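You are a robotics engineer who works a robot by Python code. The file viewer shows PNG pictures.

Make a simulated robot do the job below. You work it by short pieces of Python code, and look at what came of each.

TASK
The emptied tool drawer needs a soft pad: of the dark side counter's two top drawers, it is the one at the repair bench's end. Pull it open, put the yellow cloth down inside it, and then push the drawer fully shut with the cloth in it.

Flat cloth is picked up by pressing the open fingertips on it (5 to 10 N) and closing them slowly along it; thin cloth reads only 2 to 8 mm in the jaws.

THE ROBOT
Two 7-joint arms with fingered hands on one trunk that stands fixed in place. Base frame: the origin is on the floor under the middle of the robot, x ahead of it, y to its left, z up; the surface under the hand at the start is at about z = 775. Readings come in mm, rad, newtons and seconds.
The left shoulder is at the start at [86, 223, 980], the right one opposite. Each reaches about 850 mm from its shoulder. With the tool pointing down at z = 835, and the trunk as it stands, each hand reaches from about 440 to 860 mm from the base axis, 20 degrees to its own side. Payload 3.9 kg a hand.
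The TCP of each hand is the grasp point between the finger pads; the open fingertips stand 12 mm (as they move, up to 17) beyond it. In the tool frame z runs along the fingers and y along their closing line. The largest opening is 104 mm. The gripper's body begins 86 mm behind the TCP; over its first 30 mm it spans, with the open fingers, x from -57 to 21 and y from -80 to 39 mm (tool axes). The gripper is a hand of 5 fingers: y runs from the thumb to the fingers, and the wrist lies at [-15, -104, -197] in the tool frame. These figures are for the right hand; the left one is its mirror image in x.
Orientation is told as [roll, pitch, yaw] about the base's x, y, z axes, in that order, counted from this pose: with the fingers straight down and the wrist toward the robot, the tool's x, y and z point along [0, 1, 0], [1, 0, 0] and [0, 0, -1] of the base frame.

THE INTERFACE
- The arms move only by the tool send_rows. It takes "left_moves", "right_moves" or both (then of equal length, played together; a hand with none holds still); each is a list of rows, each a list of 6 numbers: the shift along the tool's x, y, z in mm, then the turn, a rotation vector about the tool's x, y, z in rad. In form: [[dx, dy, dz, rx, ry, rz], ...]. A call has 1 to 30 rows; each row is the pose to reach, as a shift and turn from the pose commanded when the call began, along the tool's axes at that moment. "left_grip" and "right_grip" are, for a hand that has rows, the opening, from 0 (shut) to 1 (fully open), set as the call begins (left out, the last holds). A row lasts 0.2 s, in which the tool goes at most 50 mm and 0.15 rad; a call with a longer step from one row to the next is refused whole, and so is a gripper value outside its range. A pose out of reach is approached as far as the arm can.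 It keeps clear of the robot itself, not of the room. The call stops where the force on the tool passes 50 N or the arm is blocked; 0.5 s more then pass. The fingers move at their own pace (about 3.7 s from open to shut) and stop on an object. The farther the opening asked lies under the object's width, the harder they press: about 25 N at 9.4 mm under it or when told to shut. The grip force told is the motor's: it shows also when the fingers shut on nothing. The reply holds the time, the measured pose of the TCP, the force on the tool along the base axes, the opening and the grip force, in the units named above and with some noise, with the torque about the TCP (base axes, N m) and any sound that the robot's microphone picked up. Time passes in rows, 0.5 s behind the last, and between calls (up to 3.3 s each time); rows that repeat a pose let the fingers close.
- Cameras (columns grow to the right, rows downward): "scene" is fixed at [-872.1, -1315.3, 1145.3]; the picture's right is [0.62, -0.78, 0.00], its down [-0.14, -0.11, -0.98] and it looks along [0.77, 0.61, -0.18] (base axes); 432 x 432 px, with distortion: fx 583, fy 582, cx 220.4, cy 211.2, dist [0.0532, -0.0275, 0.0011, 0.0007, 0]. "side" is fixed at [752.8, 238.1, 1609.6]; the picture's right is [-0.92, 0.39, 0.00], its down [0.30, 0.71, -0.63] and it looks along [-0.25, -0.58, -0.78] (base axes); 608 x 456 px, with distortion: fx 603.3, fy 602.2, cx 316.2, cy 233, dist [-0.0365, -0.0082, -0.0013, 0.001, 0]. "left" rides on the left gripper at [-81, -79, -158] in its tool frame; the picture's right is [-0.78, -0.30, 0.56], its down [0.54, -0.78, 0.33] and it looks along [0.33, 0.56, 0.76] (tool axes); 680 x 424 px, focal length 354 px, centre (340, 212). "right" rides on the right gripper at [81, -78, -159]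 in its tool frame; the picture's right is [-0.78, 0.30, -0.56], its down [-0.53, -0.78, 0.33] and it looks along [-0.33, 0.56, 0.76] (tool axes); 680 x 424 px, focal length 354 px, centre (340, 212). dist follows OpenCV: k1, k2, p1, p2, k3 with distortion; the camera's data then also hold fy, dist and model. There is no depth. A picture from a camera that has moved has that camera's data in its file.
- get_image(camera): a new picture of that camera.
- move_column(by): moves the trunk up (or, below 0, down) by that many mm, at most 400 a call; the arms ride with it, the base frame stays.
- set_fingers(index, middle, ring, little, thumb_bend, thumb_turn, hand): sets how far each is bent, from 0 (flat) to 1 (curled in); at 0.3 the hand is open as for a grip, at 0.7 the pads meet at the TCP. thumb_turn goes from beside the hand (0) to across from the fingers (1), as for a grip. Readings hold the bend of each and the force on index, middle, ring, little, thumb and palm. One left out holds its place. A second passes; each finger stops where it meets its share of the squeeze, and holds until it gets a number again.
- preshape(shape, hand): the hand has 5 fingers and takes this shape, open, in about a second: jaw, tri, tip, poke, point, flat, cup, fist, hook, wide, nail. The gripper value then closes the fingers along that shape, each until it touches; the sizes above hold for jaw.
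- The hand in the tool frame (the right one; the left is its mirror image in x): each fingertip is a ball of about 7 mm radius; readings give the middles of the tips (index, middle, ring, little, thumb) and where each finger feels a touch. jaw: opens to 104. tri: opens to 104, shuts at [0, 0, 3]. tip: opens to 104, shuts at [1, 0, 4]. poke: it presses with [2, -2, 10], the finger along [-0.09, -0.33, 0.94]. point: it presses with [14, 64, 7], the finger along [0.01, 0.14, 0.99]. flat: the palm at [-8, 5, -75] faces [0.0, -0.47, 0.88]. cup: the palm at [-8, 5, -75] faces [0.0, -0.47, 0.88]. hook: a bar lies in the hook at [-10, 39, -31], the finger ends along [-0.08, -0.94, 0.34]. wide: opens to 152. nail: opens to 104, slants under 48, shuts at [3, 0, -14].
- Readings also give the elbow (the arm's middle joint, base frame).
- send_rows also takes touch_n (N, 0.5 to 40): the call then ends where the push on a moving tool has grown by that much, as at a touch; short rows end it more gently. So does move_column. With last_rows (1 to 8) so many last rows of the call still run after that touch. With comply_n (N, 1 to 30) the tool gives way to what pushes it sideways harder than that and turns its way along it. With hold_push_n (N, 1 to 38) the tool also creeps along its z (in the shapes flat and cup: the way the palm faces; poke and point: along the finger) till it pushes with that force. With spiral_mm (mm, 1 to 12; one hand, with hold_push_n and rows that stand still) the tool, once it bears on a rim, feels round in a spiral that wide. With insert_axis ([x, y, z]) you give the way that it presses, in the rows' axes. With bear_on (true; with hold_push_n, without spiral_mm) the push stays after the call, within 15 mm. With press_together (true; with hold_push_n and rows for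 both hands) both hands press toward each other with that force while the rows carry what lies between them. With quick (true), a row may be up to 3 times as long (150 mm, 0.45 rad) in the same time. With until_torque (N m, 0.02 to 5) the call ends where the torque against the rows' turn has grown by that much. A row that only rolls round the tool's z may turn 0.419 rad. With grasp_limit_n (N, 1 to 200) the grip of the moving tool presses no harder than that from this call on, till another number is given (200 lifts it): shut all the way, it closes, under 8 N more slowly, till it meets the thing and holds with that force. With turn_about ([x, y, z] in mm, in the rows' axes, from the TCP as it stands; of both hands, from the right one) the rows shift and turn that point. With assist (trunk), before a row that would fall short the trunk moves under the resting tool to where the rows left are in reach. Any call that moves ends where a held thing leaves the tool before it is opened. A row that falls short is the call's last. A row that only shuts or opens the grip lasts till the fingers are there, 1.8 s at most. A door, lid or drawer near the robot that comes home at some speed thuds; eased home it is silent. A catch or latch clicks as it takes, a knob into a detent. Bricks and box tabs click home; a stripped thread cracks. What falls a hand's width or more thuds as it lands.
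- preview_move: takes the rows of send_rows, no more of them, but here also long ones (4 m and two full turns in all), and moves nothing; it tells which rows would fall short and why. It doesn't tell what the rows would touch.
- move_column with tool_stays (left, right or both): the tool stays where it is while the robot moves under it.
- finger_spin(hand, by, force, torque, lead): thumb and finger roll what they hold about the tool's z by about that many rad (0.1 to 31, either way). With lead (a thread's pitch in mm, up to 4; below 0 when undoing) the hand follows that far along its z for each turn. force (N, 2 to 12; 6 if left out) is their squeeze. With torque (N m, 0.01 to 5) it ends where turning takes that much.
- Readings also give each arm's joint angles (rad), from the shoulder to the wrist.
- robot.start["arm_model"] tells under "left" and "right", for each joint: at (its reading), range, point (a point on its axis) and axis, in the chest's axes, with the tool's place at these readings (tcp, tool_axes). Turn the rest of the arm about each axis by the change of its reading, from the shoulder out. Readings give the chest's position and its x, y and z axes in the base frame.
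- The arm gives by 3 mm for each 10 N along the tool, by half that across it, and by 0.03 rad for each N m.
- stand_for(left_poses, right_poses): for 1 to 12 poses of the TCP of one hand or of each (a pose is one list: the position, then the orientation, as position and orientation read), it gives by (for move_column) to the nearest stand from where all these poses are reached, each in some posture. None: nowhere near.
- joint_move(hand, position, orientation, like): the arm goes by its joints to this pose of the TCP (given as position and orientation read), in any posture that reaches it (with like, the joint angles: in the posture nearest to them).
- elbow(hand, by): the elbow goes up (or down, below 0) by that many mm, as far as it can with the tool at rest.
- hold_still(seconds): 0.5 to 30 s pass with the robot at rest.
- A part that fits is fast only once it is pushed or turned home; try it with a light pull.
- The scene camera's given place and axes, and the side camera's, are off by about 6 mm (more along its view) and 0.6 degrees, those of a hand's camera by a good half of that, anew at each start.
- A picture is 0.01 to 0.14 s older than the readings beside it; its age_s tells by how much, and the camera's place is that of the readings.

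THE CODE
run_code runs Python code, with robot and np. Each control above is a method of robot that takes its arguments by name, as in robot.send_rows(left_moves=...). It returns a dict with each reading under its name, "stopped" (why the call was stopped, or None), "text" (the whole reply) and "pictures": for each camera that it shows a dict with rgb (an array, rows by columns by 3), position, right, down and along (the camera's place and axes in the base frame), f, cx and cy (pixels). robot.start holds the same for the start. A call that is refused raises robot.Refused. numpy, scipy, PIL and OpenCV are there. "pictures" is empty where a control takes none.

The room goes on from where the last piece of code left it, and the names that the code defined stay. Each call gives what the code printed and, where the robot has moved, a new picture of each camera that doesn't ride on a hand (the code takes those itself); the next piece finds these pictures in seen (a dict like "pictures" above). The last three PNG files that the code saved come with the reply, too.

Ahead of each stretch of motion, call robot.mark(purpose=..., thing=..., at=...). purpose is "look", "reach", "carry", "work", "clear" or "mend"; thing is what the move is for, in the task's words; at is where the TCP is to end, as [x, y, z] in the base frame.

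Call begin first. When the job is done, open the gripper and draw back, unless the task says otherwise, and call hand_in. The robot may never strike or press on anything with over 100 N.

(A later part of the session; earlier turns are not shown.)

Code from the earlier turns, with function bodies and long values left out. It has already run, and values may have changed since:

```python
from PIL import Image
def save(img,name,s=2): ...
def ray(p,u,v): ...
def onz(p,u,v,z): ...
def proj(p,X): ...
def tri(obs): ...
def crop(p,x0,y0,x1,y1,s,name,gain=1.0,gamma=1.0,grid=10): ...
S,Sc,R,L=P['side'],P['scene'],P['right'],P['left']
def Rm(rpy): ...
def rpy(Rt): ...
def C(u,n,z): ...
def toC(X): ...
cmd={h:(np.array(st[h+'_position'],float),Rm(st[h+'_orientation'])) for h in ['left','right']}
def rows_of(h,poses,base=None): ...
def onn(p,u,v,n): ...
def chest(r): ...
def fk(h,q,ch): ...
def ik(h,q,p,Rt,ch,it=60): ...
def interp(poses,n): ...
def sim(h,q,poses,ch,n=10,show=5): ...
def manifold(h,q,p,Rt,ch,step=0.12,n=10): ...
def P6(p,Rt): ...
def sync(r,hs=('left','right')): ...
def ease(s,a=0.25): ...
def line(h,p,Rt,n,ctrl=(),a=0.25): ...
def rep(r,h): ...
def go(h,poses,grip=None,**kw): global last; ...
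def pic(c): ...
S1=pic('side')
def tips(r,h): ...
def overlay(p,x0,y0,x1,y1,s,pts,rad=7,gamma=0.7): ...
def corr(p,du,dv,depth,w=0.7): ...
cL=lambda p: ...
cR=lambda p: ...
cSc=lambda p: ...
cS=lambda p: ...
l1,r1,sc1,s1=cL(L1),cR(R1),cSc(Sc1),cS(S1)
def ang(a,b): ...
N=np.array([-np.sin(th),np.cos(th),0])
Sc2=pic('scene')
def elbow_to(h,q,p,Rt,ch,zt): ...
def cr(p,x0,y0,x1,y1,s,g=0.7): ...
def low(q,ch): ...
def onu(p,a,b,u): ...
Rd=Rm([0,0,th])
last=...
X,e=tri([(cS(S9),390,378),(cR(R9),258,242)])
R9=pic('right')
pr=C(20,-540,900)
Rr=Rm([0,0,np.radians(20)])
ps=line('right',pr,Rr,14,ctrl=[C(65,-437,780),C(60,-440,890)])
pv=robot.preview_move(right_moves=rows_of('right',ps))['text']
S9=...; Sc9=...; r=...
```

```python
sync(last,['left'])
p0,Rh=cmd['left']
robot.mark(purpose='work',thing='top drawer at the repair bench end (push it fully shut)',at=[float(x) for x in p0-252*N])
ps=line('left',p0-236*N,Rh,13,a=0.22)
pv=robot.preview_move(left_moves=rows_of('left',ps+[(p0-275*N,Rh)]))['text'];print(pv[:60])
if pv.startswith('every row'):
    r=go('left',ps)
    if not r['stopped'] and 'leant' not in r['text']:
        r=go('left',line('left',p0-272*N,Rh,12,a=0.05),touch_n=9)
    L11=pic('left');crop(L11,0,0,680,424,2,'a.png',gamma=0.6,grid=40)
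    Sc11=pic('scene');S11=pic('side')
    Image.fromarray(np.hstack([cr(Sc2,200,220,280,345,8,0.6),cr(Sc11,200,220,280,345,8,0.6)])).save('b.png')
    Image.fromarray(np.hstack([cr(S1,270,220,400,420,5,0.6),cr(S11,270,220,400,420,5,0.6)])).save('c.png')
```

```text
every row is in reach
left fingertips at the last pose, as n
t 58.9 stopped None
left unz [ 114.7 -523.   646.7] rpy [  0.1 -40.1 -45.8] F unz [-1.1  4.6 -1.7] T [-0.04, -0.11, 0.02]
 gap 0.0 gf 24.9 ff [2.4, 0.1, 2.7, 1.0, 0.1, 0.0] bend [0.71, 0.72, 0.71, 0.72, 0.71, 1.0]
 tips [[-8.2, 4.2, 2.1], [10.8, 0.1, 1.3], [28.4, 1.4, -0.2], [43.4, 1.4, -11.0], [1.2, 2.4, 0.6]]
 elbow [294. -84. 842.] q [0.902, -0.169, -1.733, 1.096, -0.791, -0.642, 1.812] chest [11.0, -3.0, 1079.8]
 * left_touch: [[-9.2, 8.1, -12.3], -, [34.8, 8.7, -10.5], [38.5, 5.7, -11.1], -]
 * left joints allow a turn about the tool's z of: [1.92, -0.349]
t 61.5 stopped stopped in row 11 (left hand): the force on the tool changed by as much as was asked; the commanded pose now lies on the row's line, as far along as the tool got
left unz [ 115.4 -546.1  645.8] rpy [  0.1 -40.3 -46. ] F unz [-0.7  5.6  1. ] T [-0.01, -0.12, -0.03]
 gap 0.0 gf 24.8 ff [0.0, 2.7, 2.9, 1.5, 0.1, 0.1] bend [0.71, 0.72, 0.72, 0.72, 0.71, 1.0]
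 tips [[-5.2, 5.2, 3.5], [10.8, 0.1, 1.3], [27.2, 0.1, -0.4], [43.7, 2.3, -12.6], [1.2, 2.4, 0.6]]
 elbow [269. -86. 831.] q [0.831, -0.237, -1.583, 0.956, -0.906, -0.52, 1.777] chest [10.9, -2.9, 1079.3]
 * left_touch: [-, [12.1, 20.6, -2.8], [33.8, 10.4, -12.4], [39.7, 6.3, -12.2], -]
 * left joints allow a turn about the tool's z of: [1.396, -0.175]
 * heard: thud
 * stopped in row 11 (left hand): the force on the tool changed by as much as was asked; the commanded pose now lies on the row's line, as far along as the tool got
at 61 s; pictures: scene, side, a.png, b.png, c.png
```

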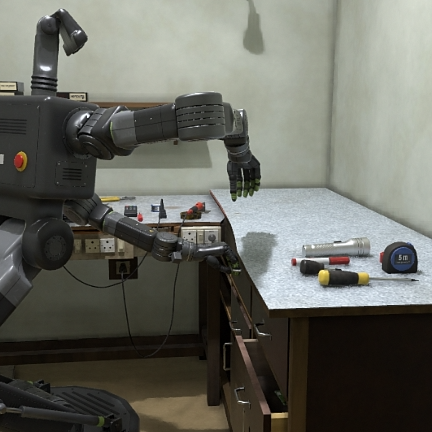

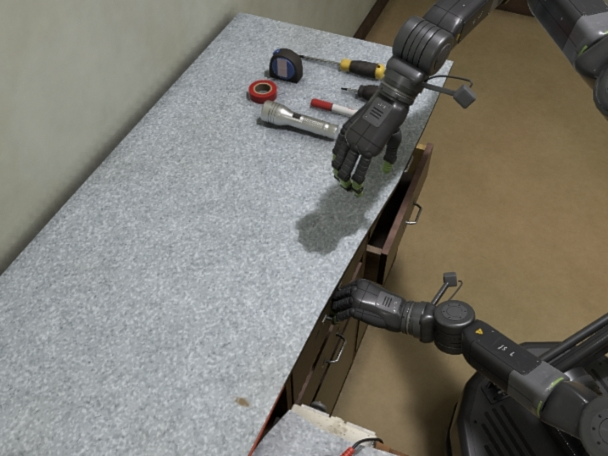

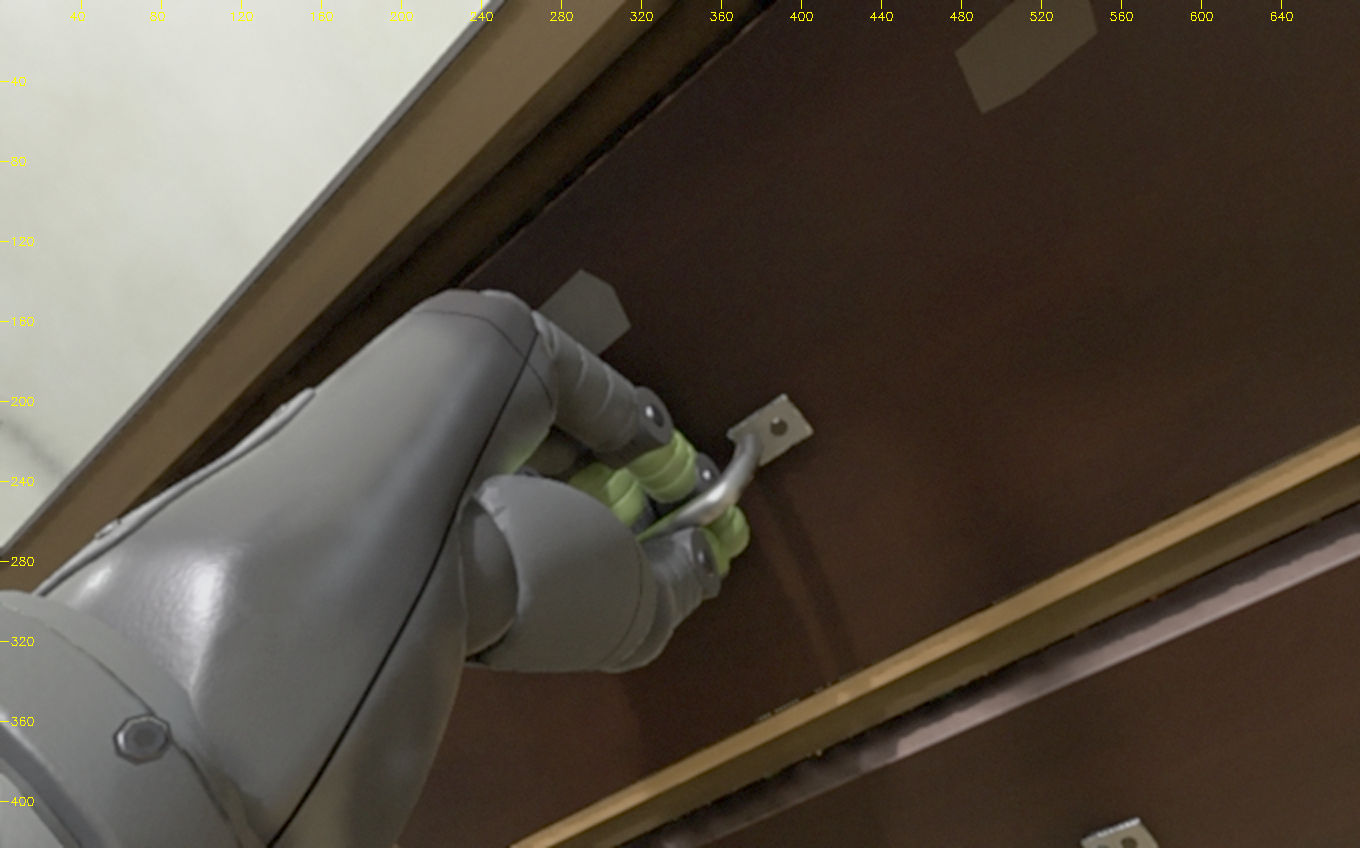

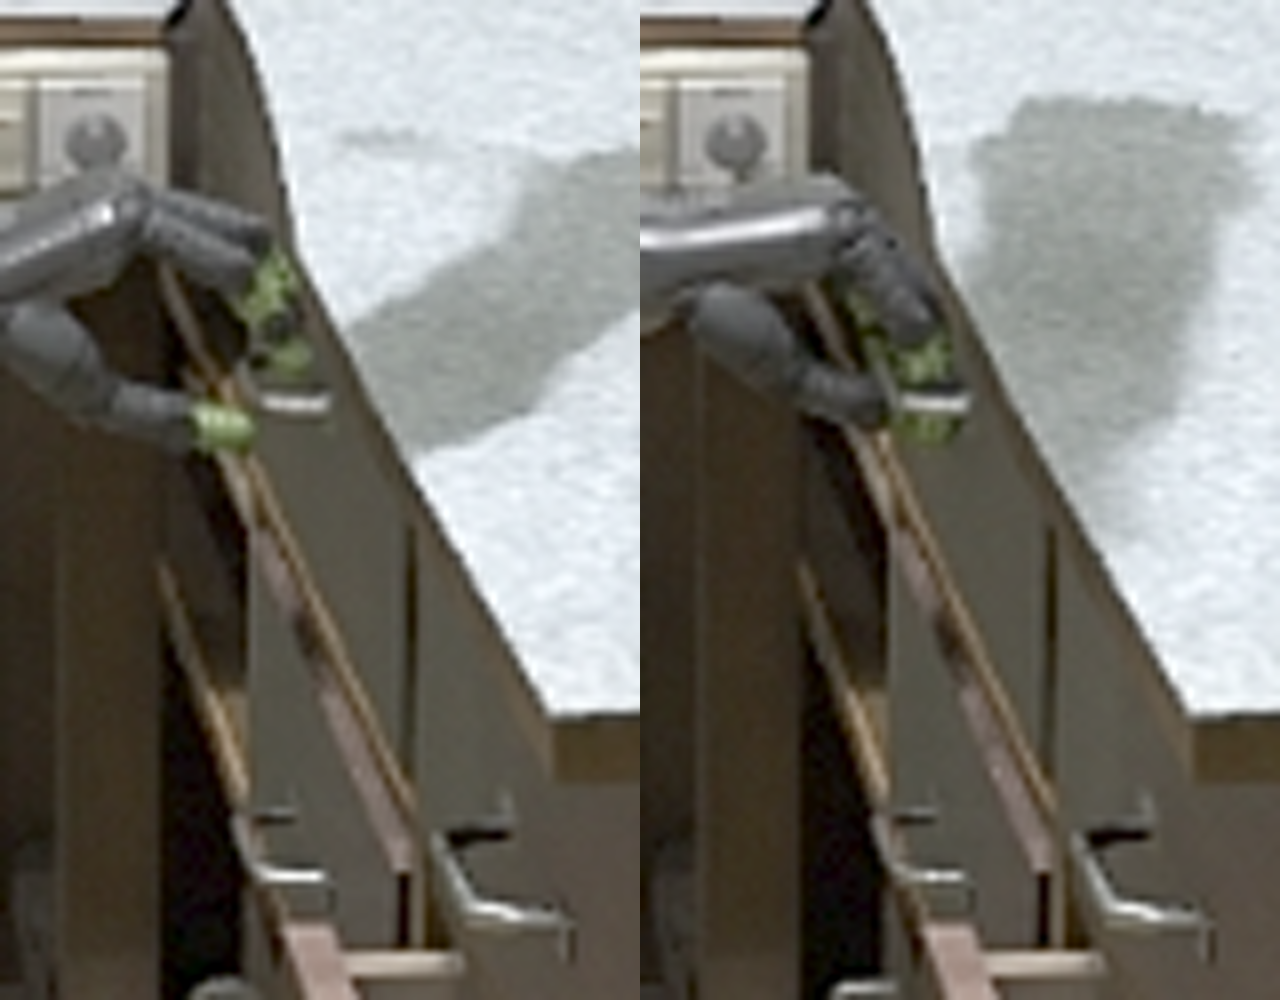

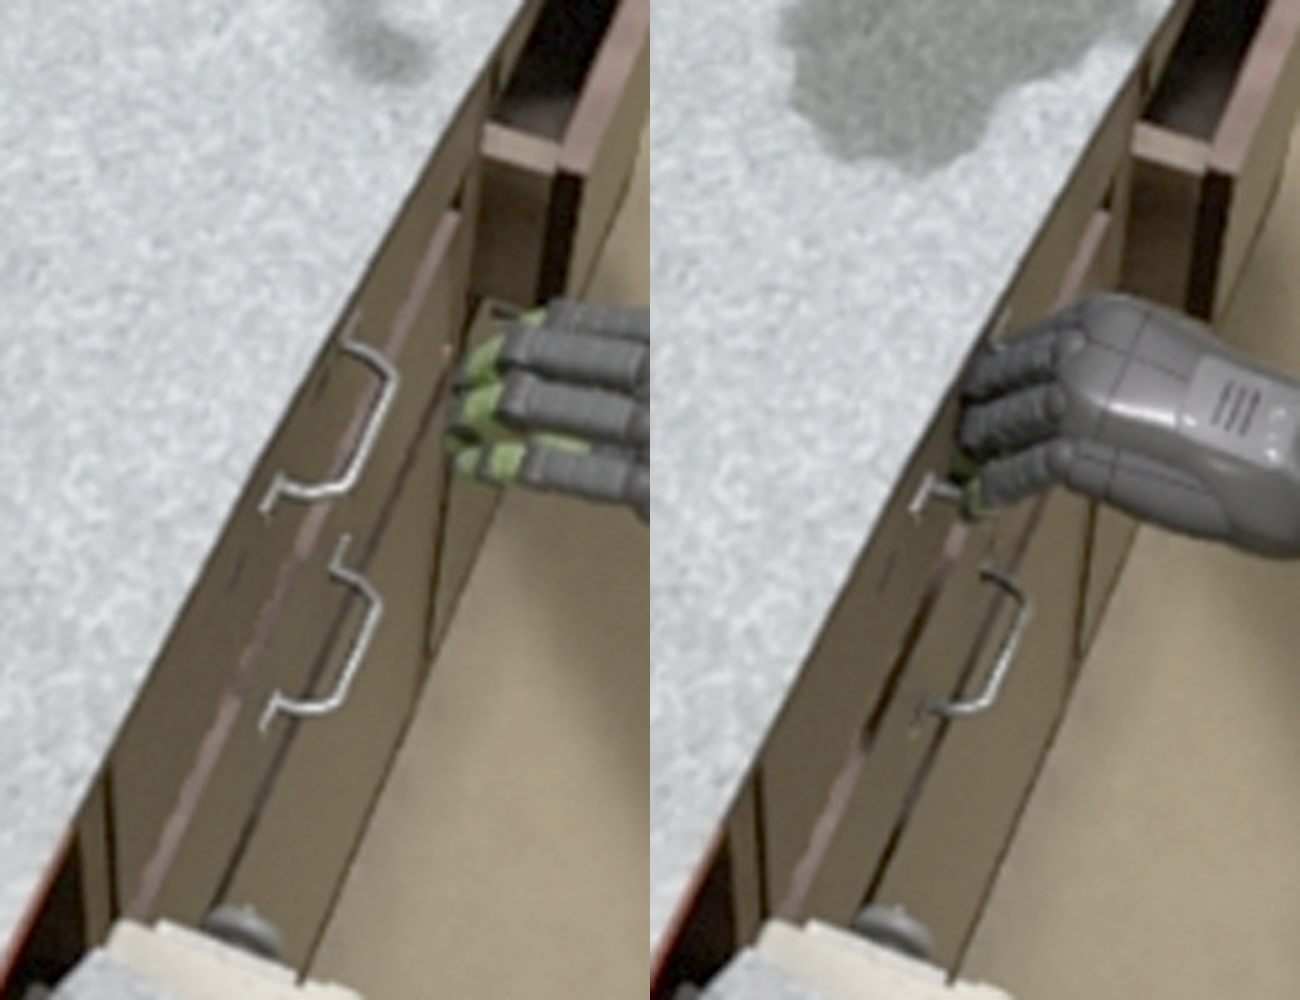

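```python
sync(last,['left'])
p0,Rh=cmd['left']
l11=cL(L11)
for z in (658,660,662):
    b=onz(l11,345,257,z);print(toC(b),Rh.T@(b-p0))
pend=C(120,-450,800)
robot.mark(purpose='clear',thing='handle of the top drawer at the repair bench end',at=[float(x) for x in pend])
ps=[(p0-d*Rh[:,2],Rh) for d in (1,2,3,4.5,6,8,10,12)]
r=go('left',ps,grip=0.17)
L12=pic('left');crop(L12,240,150,520,360,4,'a.png',gamma=0.7,grid=20)
Sc12=pic('scene')
Image.fromarray(np.hstack([cr(Sc2,200,220,280,345,8,0.6),cr(Sc12,200,220,280,345,8,0.6)])).save('b.png')
```

```text
[ 112.277 -550.403  658.   ] [-3.065 11.205 -6.502]
[ 109.829 -544.946  660.   ] [ -5.555   8.353 -11.545]
[ 107.381 -539.49   662.   ] [ -8.045   5.502 -16.588]
t 65.0 stopped None
left unz [ 114.5 -534.9  651.9] rpy [  0.1 -39.9 -45.3] F unz [ 1.2 15.8 -6.9] T [-0.19, -0.07, 0.18]
 gap 15.4 gf 0.0 ff [0.1, 15.9, 0.0, 0.0, 0.0, 0.1] bend [0.62, 0.62, 0.62, 0.64, 0.64, 1.0]
 tips [[-5.1, 16.1, 5.2], [11.0, 16.0, 3.9], [28.0, 18.7, 0.0], [42.1, 18.2, -11.6], [-0.3, -17.4, 3.3]]
 elbow [276. -77. 833.] q [0.829, -0.199, -1.587, 1.047, -0.827, -0.564, 1.695] chest [9.4, -2.2, 1077.5]
 * left_touch: [-, [11.1, 36.6, -1.6], -, -, -]
 * left joints allow a turn about the tool's z of: [1.745, -0.175]
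at 65 s; pictures: scene, side, a.png, b.png
```

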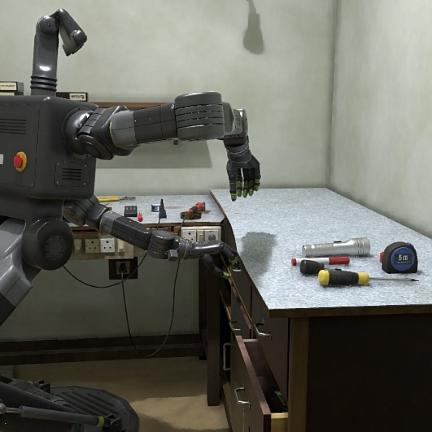

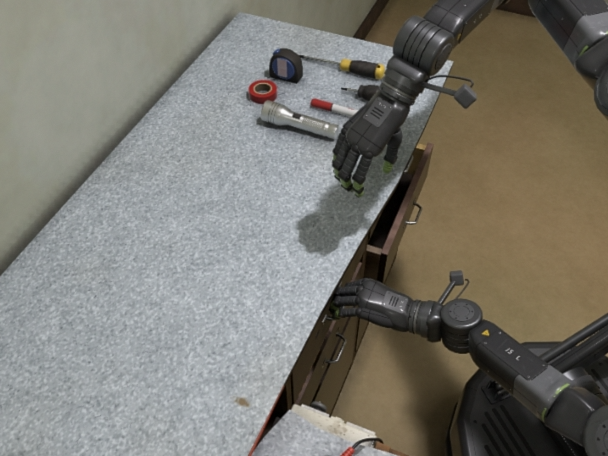

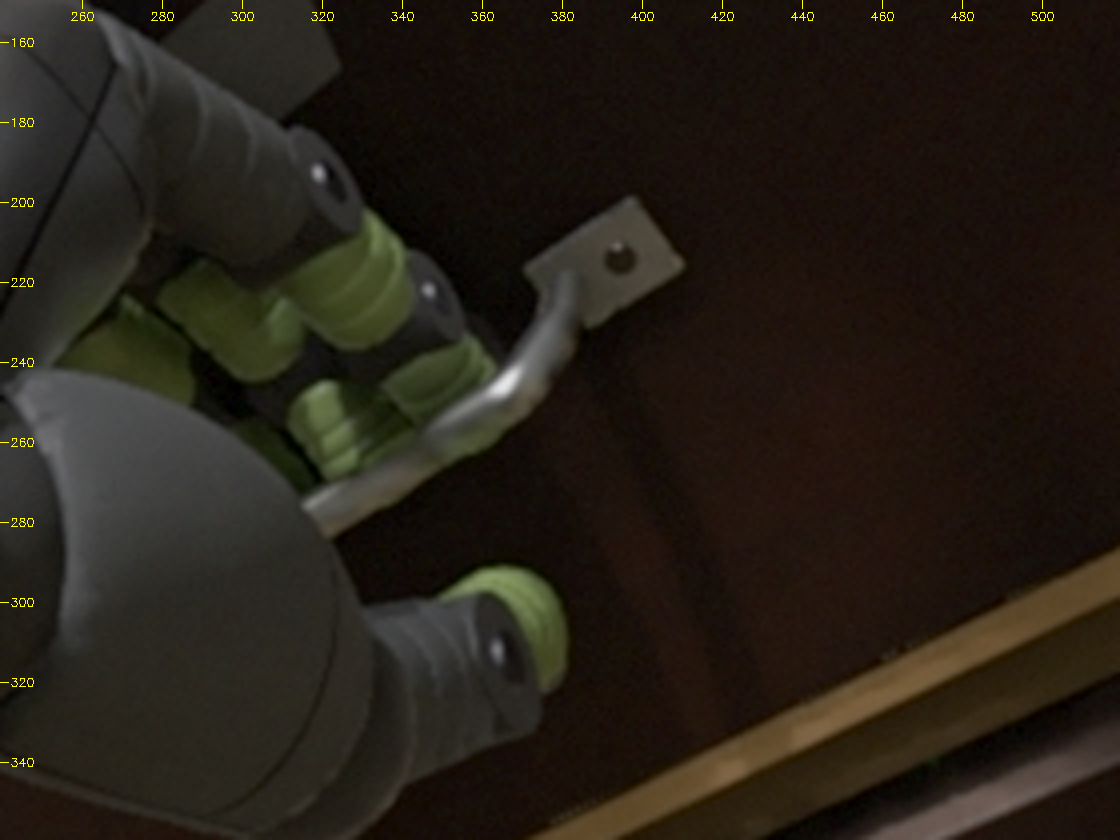

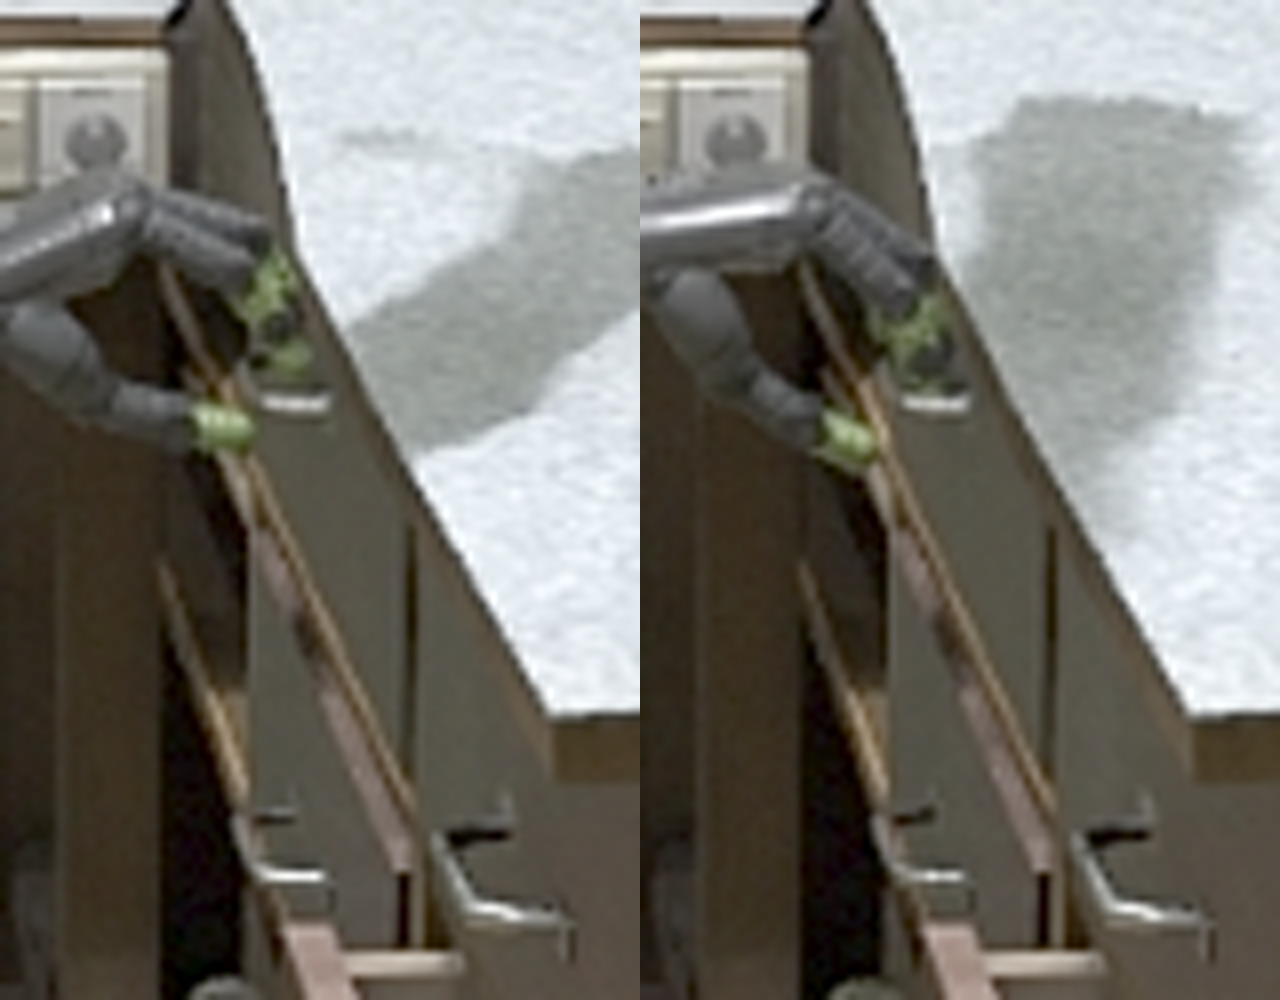

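```python
sc12=cSc(Sc12);pm=np.array(last['left_position']);tm=toC(pm)
outl=np.array([toC(onu(sc12,a,b,125))[1:]-tm[1:] for a,b in [(215,241),(221.4,240.5),(224,241.7),(230,246.5),(235.8,251.8),(238.3,258)]]);print(outl)
print('edge top',[toC(onz(s1,*uv,775)).round() for uv in [(320,315),(343,272),(367,230)]])
print('edge bottom z',toC(onn(l11,326,0,-536)),toC(onn(l11,157,165,-536)),'top',toC(onn(l11,247,0,-536)),toC(onn(l11,100,164,-536)))
tp=np.array([toC(t)[1:]-tm[1:] for t in tips(last,'left')])
way=np.array([(-534.5,657),(-533,662),(-529.5,666.5),(-523,670),(-512,674),(-497,682),(-481,695),(-467,713),(-457,735),(-451,755),(-448,770),(-447,776)])
barp=np.array([-537,661.5]);corner=np.array([-535,756.])
ol=np.vstack([np.linspace(a,b,10) for a,b in zip(outl[:-1],outl[1:])])
for w in way: print(w,(np.linalg.norm(tp+w-barp,axis=1)-10.5).round(1),'overhang',np.linalg.norm(ol+w-corner,axis=1).min().round(1))
```

```text
[[ 46.608  90.956]
 [ 27.59   91.991]
 [ 19.848  88.145]
 [  1.914  73.043]
 [-15.518  56.348]
 [-23.124  37.075]]
edge top [array([ 226., -541.,  775.]), array([ 133., -537.,  775.]), array([  30., -530.,  775.])]
edge bottom z [  42.907 -536.     754.04 ] [ 149.455 -536.     753.814] top [  66.799 -536.     773.963] [ 173.278 -536.     772.221]
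[-534.5  657. ] [ 2.8  2.1  3.5  6.1 12.3] overhang 21.4
[-533.  662.] [ 3.   2.8  5.7 10.8  9.6] overhang 18.6
[-529.5  666.5] [ 3.5  3.8  7.8 15.2 10.1] overhang 17.4
[-523.  670.] [ 4.4  5.3 10.  19.6 15.3] overhang 19.0
[-512.  674.] [10.5 11.8 16.3 27.5 25.7] overhang 23.7
[-497.  682.] [25.7 27.1 31.  42.6 41.2] overhang 28.6
[-481.  695.] [46.2 47.5 51.3 62.9 59.6] overhang 37.5
[-467.  713.] [68.8 70.2 74.  85.7 79.1] overhang 45.3
[-457.  735.] [ 92.   93.4  97.4 109.   98.6] overhang 57.2
[-451.  755.] [111.6 112.9 117.1 128.7 115.3] overhang 70.8
[-448.  770.] [125.7 127.1 131.3 142.8 127.5] overhang 81.8
[-447.  776.] [131.4 132.7 137.  148.4 132.4] overhang 86.4
at 65 s; pictures: none, as the robot has not moved
```

```python
ch=chest(last)
for end in [(115,-447,776),(115,-467,713),(70,-455,720),(40,-450,720),(20,-450,715)]:
    q=sim('left',last['left_joint angles'],[(pm,Rh),(C(*end),Rh)],ch,show=10);print('   ',low(q,ch))
manifold('left',q,C(*end),Rh,ch,0.2,4)
```

```text
tcp [ 115. -447.  776.] elb [362. -44. 850.] wr [ 132. -240.  859.] q [ 0.97  0.06 -1.61  1.78 -0.41 -0.95  1.31] e0.0000
    (array([362., -44., 850.]), array([-0.45,  0.5 , -0.74]), array([364., -46., 784.]), array([ 294., -115.,  844.]))
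tcp [ 115. -467.  713.] elb [337. -40. 830.] wr [ 132. -260.  796.] q [ 0.88  0.02 -1.63  1.55 -0.58 -0.79  1.44] e0.0002
    (array([337., -40., 830.]), array([-0.48,  0.56, -0.67]), array([335., -38., 764.]), array([ 278., -116.,  809.]))
tcp [  70. -455.  720.] elb [311. -45. 820.] wr [  87. -248.  803.] q [ 0.82 -0.05 -1.65  1.58 -0.6  -0.89  1.39] e0.0000
    (array([311., -45., 820.]), array([-0.49,  0.6 , -0.64]), array([307., -40., 753.]), array([ 245., -117.,  804.]))
tcp [  40. -450.  720.] elb [289. -49. 813.] wr [  57. -243.  803.] q [ 0.78 -0.11 -1.67  1.56 -0.63 -0.93  1.38] e0.0000
    (array([289., -49., 813.]), array([-0.49,  0.62, -0.61]), array([284., -42., 747.]), array([ 220., -118.,  799.]))
tcp [  20. -450.  715.] elb [272. -52. 809.] wr [  37. -243.  798.] q [ 0.75 -0.15 -1.68  1.52 -0.66 -0.94  1.38] e0.0000
    (array([272., -52., 809.]), array([-0.5 ,  0.64, -0.58]), array([265., -43., 743.]), array([ 201., -119.,  794.]))
[ 299. -132.  901.] [ 1.15 -0.28 -2.07  1.52 -0.43 -1.18  1.82]
[ 299. -113.  875.] [ 1.05 -0.23 -1.98  1.52 -0.49 -1.13  1.71]
[295. -93. 851.] [ 0.95 -0.19 -1.88  1.52 -0.55 -1.07  1.6 ]
[285. -72. 828.] [ 0.85 -0.17 -1.78  1.52 -0.61 -1.01  1.49]
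[272. -52. 809.] [ 0.75 -0.15 -1.68  1.52 -0.66 -0.94  1.38]
[254. -32. 792.] [ 0.64 -0.15 -1.58  1.52 -0.7  -0.87  1.27]
[233. -13. 778.] [ 0.54 -0.15 -1.48  1.52 -0.73 -0.8   1.16]
[209.   4. 768.] [ 0.44 -0.16 -1.38  1.52 -0.75 -0.73  1.04]
[184.  19. 762.] [ 0.34 -0.19 -1.28  1.52 -0.76 -0.65  0.92]
at 65 s; pictures: none, as the robot has not moved
```

```python
pend=C(25,-445,722)
robot.mark(purpose='clear',thing='handle of the top drawer at the repair bench end',at=[float(x) for x in pend])
ps=[(C(115,n,z),Rh) for n,z in [(-535,658),(-533.5,663),(-530,667.5),(-523.5,671),(-512,675)]]
r=go('left',ps)
if not r['stopped']:
    r=go('left',line('left',pend,Rh,8,ctrl=[C(80,-478,686)],a=0.25),grip=0.6)
L13=pic('left');crop(L13,0,0,680,424,2,'a.png',gamma=0.6,grid=40)
Sc13=pic('scene');S13=pic('side')
Image.fromarray(np.vstack([cr(Sc,40,180,300,345,4,0.6),cr(Sc13,40,180,300,345,4,0.6)])).save('b.png')
Image.fromarray(np.hstack([cr(S,290,260,370,380,8,0.6),cr(S13,290,260,370,380,8,0.6)])).save('c.png')
def shift(A,B,x0,y0,x1,y1):
    f=lambda p:np.clip(np.asarray(p['rgb'])[y0:y1,x0:x1].astype(float).mean(2)-110,0,None)
    o=[]
    for w in (f(A),f(B)):
        yy,xx=np.mgrid[y0:y1,x0:x1];o.append(((w*xx).sum()/w.sum(),(w*yy).sum()/w.sum()))
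    return np.array(o)
print(shift(S,S13,337,300,352,312))
```

```text
t 66.5 stopped None
left unz [ 113.9 -512.2  676.2] rpy [  0.2 -39.8 -45.8] F unz [0.9 0.2 0. ] T [-0.01, -0.03, 0.03]
 gap 17.6 gf 0.0 ff [0.0, 0.1, 0.1, 0.1, 0.0, 0.0] bend [0.64, 0.6, 0.63, 0.64, 0.64, 1.0]
 tips [[-7.2, 16.5, 4.0], [10.4, 18.5, 5.6], [26.5, 17.1, 0.0], [42.1, 18.2, -11.6], [-0.3, -17.4, 3.3]]
 elbow [304. -65. 827.] q [0.846, -0.11, -1.595, 1.258, -0.695, -0.649, 1.552] chest [10.2, -2.3, 1078.3]
 * left joints allow a turn about the tool's z of: [2.269, -0.524]
t 68.6 stopped None
left unz [  24.5 -446.7  722.8] rpy [  0.3 -39.8 -45.7] F unz [-0.6 -0.5 -0.4] T [0.01, 0.03, 0.02]
 gap 65.6 gf 0.0 ff [0.1, 0.0, 0.0, 0.0, 0.0, 0.1] bend [0.46, 0.46, 0.46, 0.47, 0.44, 0.99]
 tips [[-6.3, 38.0, 5.2], [10.4, 38.5, 3.4], [28.0, 39.1, -0.7], [41.9, 38.2, -10.9], [0.1, -38.8, 2.5]]
 elbow [263. -33. 796.] q [0.665, -0.126, -1.59, 1.578, -0.661, -0.915, 1.25] chest [9.7, -2.5, 1078.3]
 * left joints allow a turn about the tool's z of: [1.571, -0.175]
[[344.025 305.286]
 [343.801 305.739]]
at 69 s; pictures: scene, side, a.png, b.png, c.png
```

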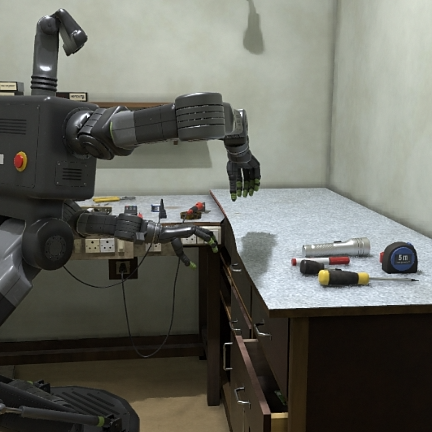

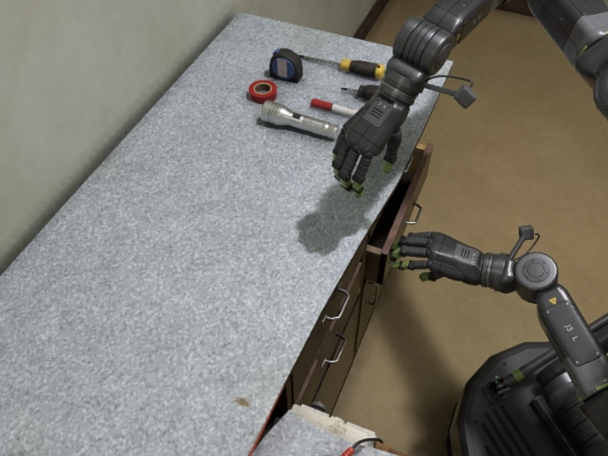

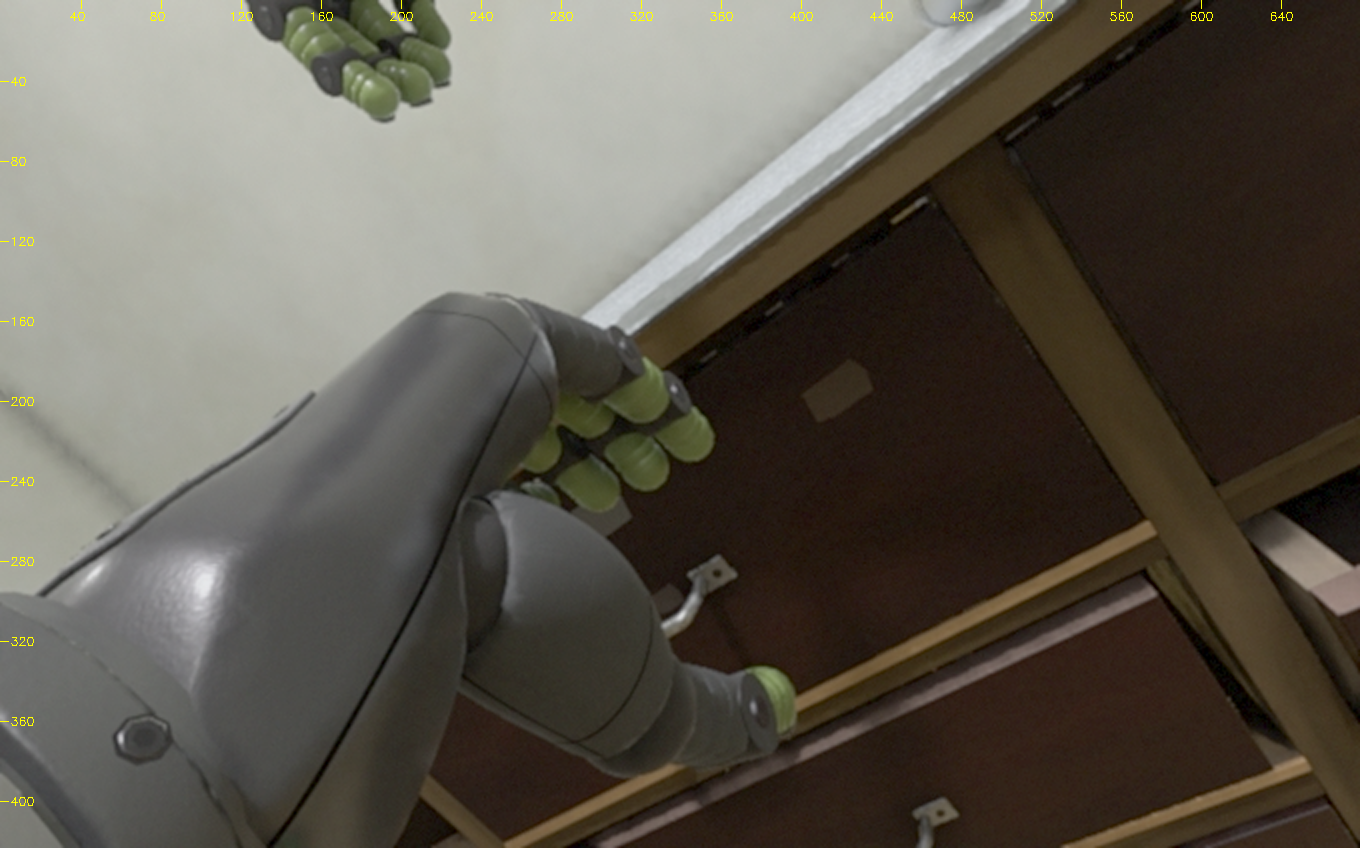

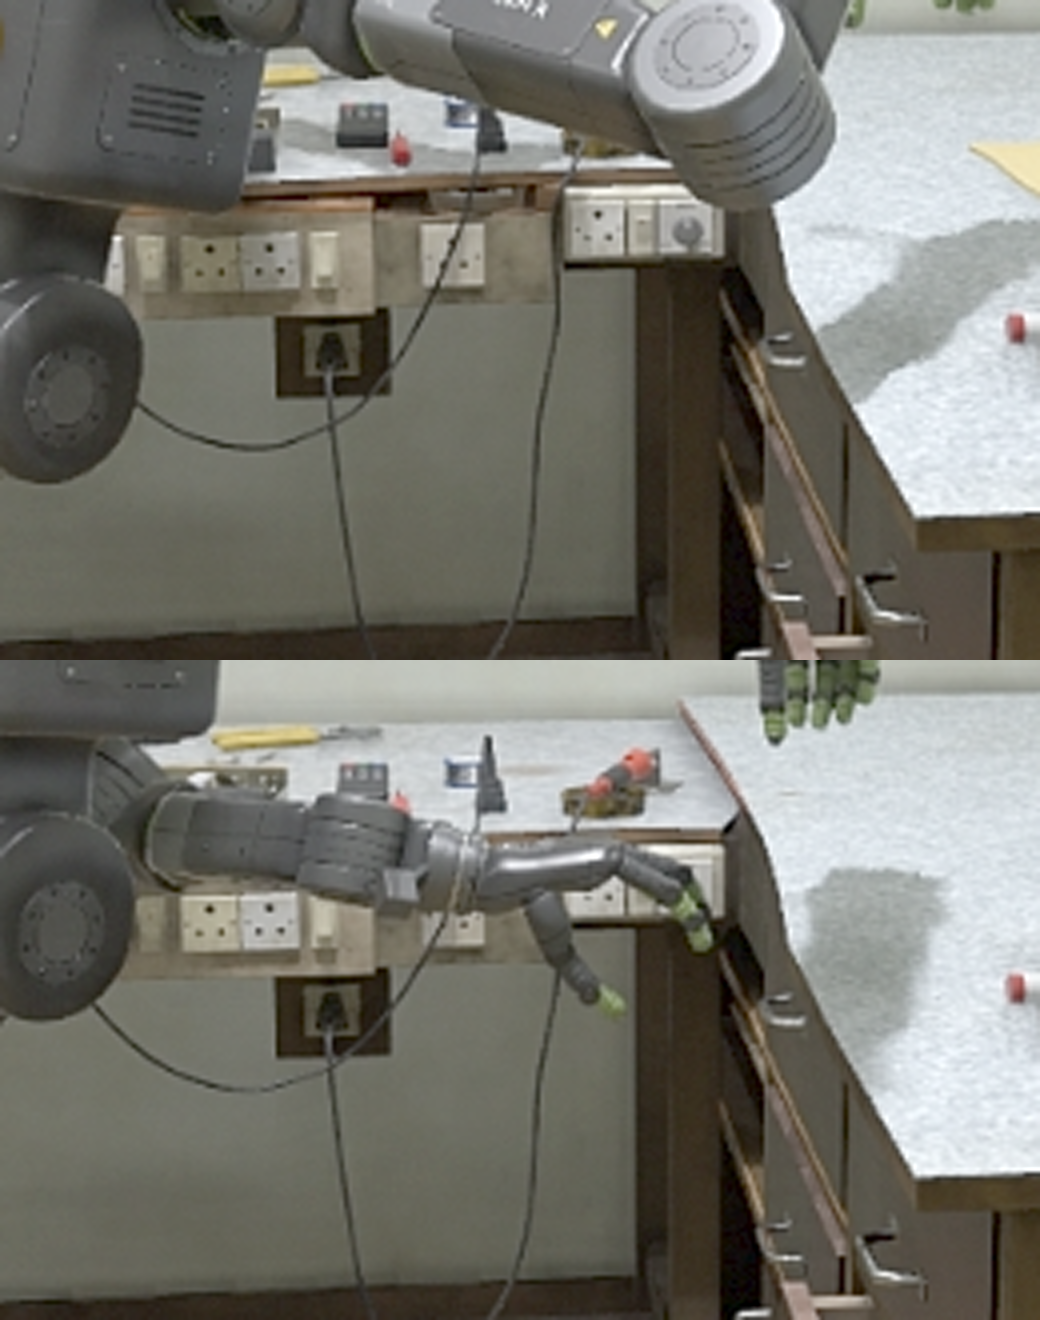

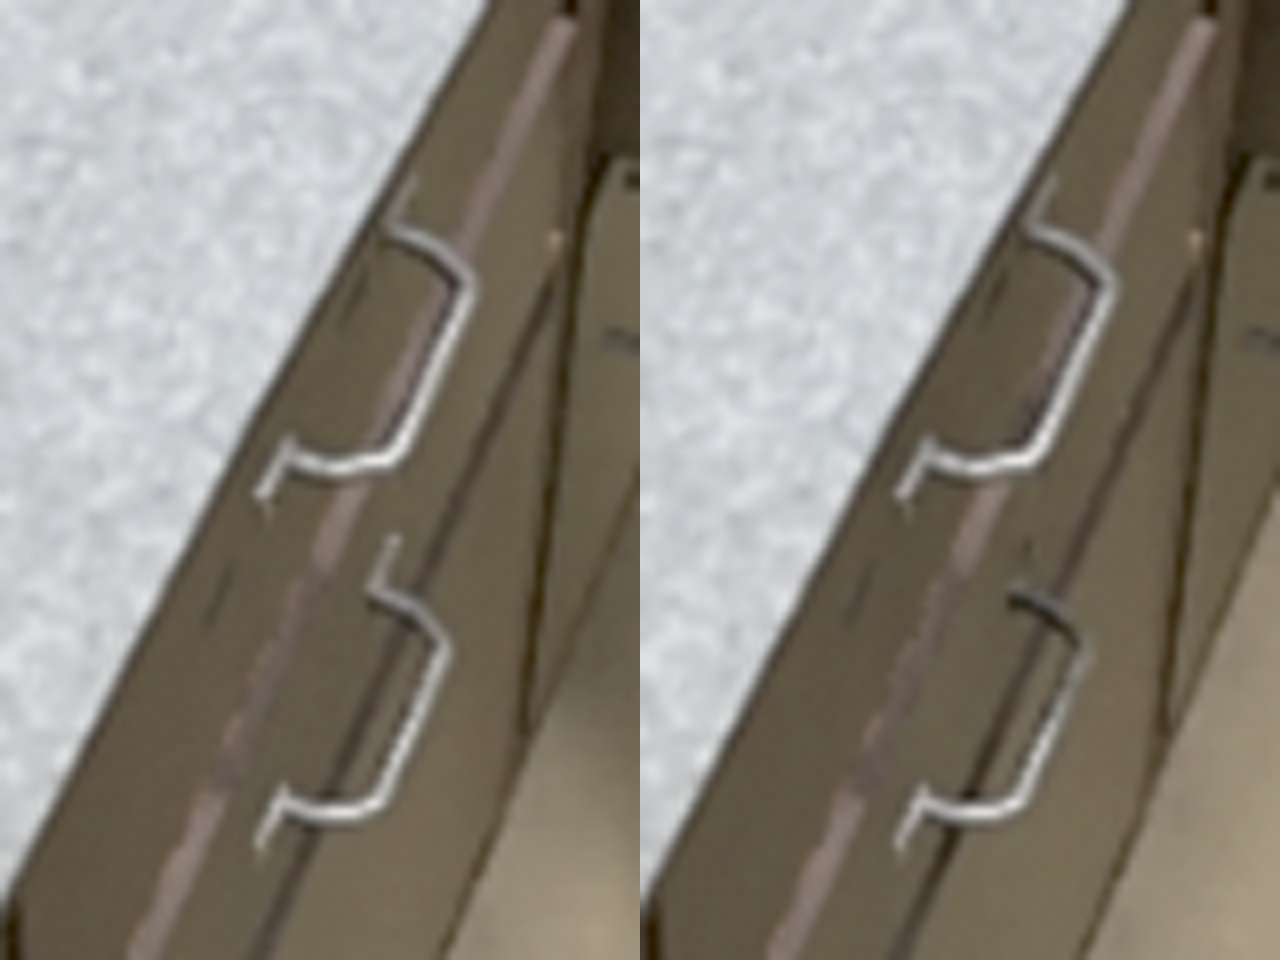

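Request:
hand_in()

```text
Handed in.
```

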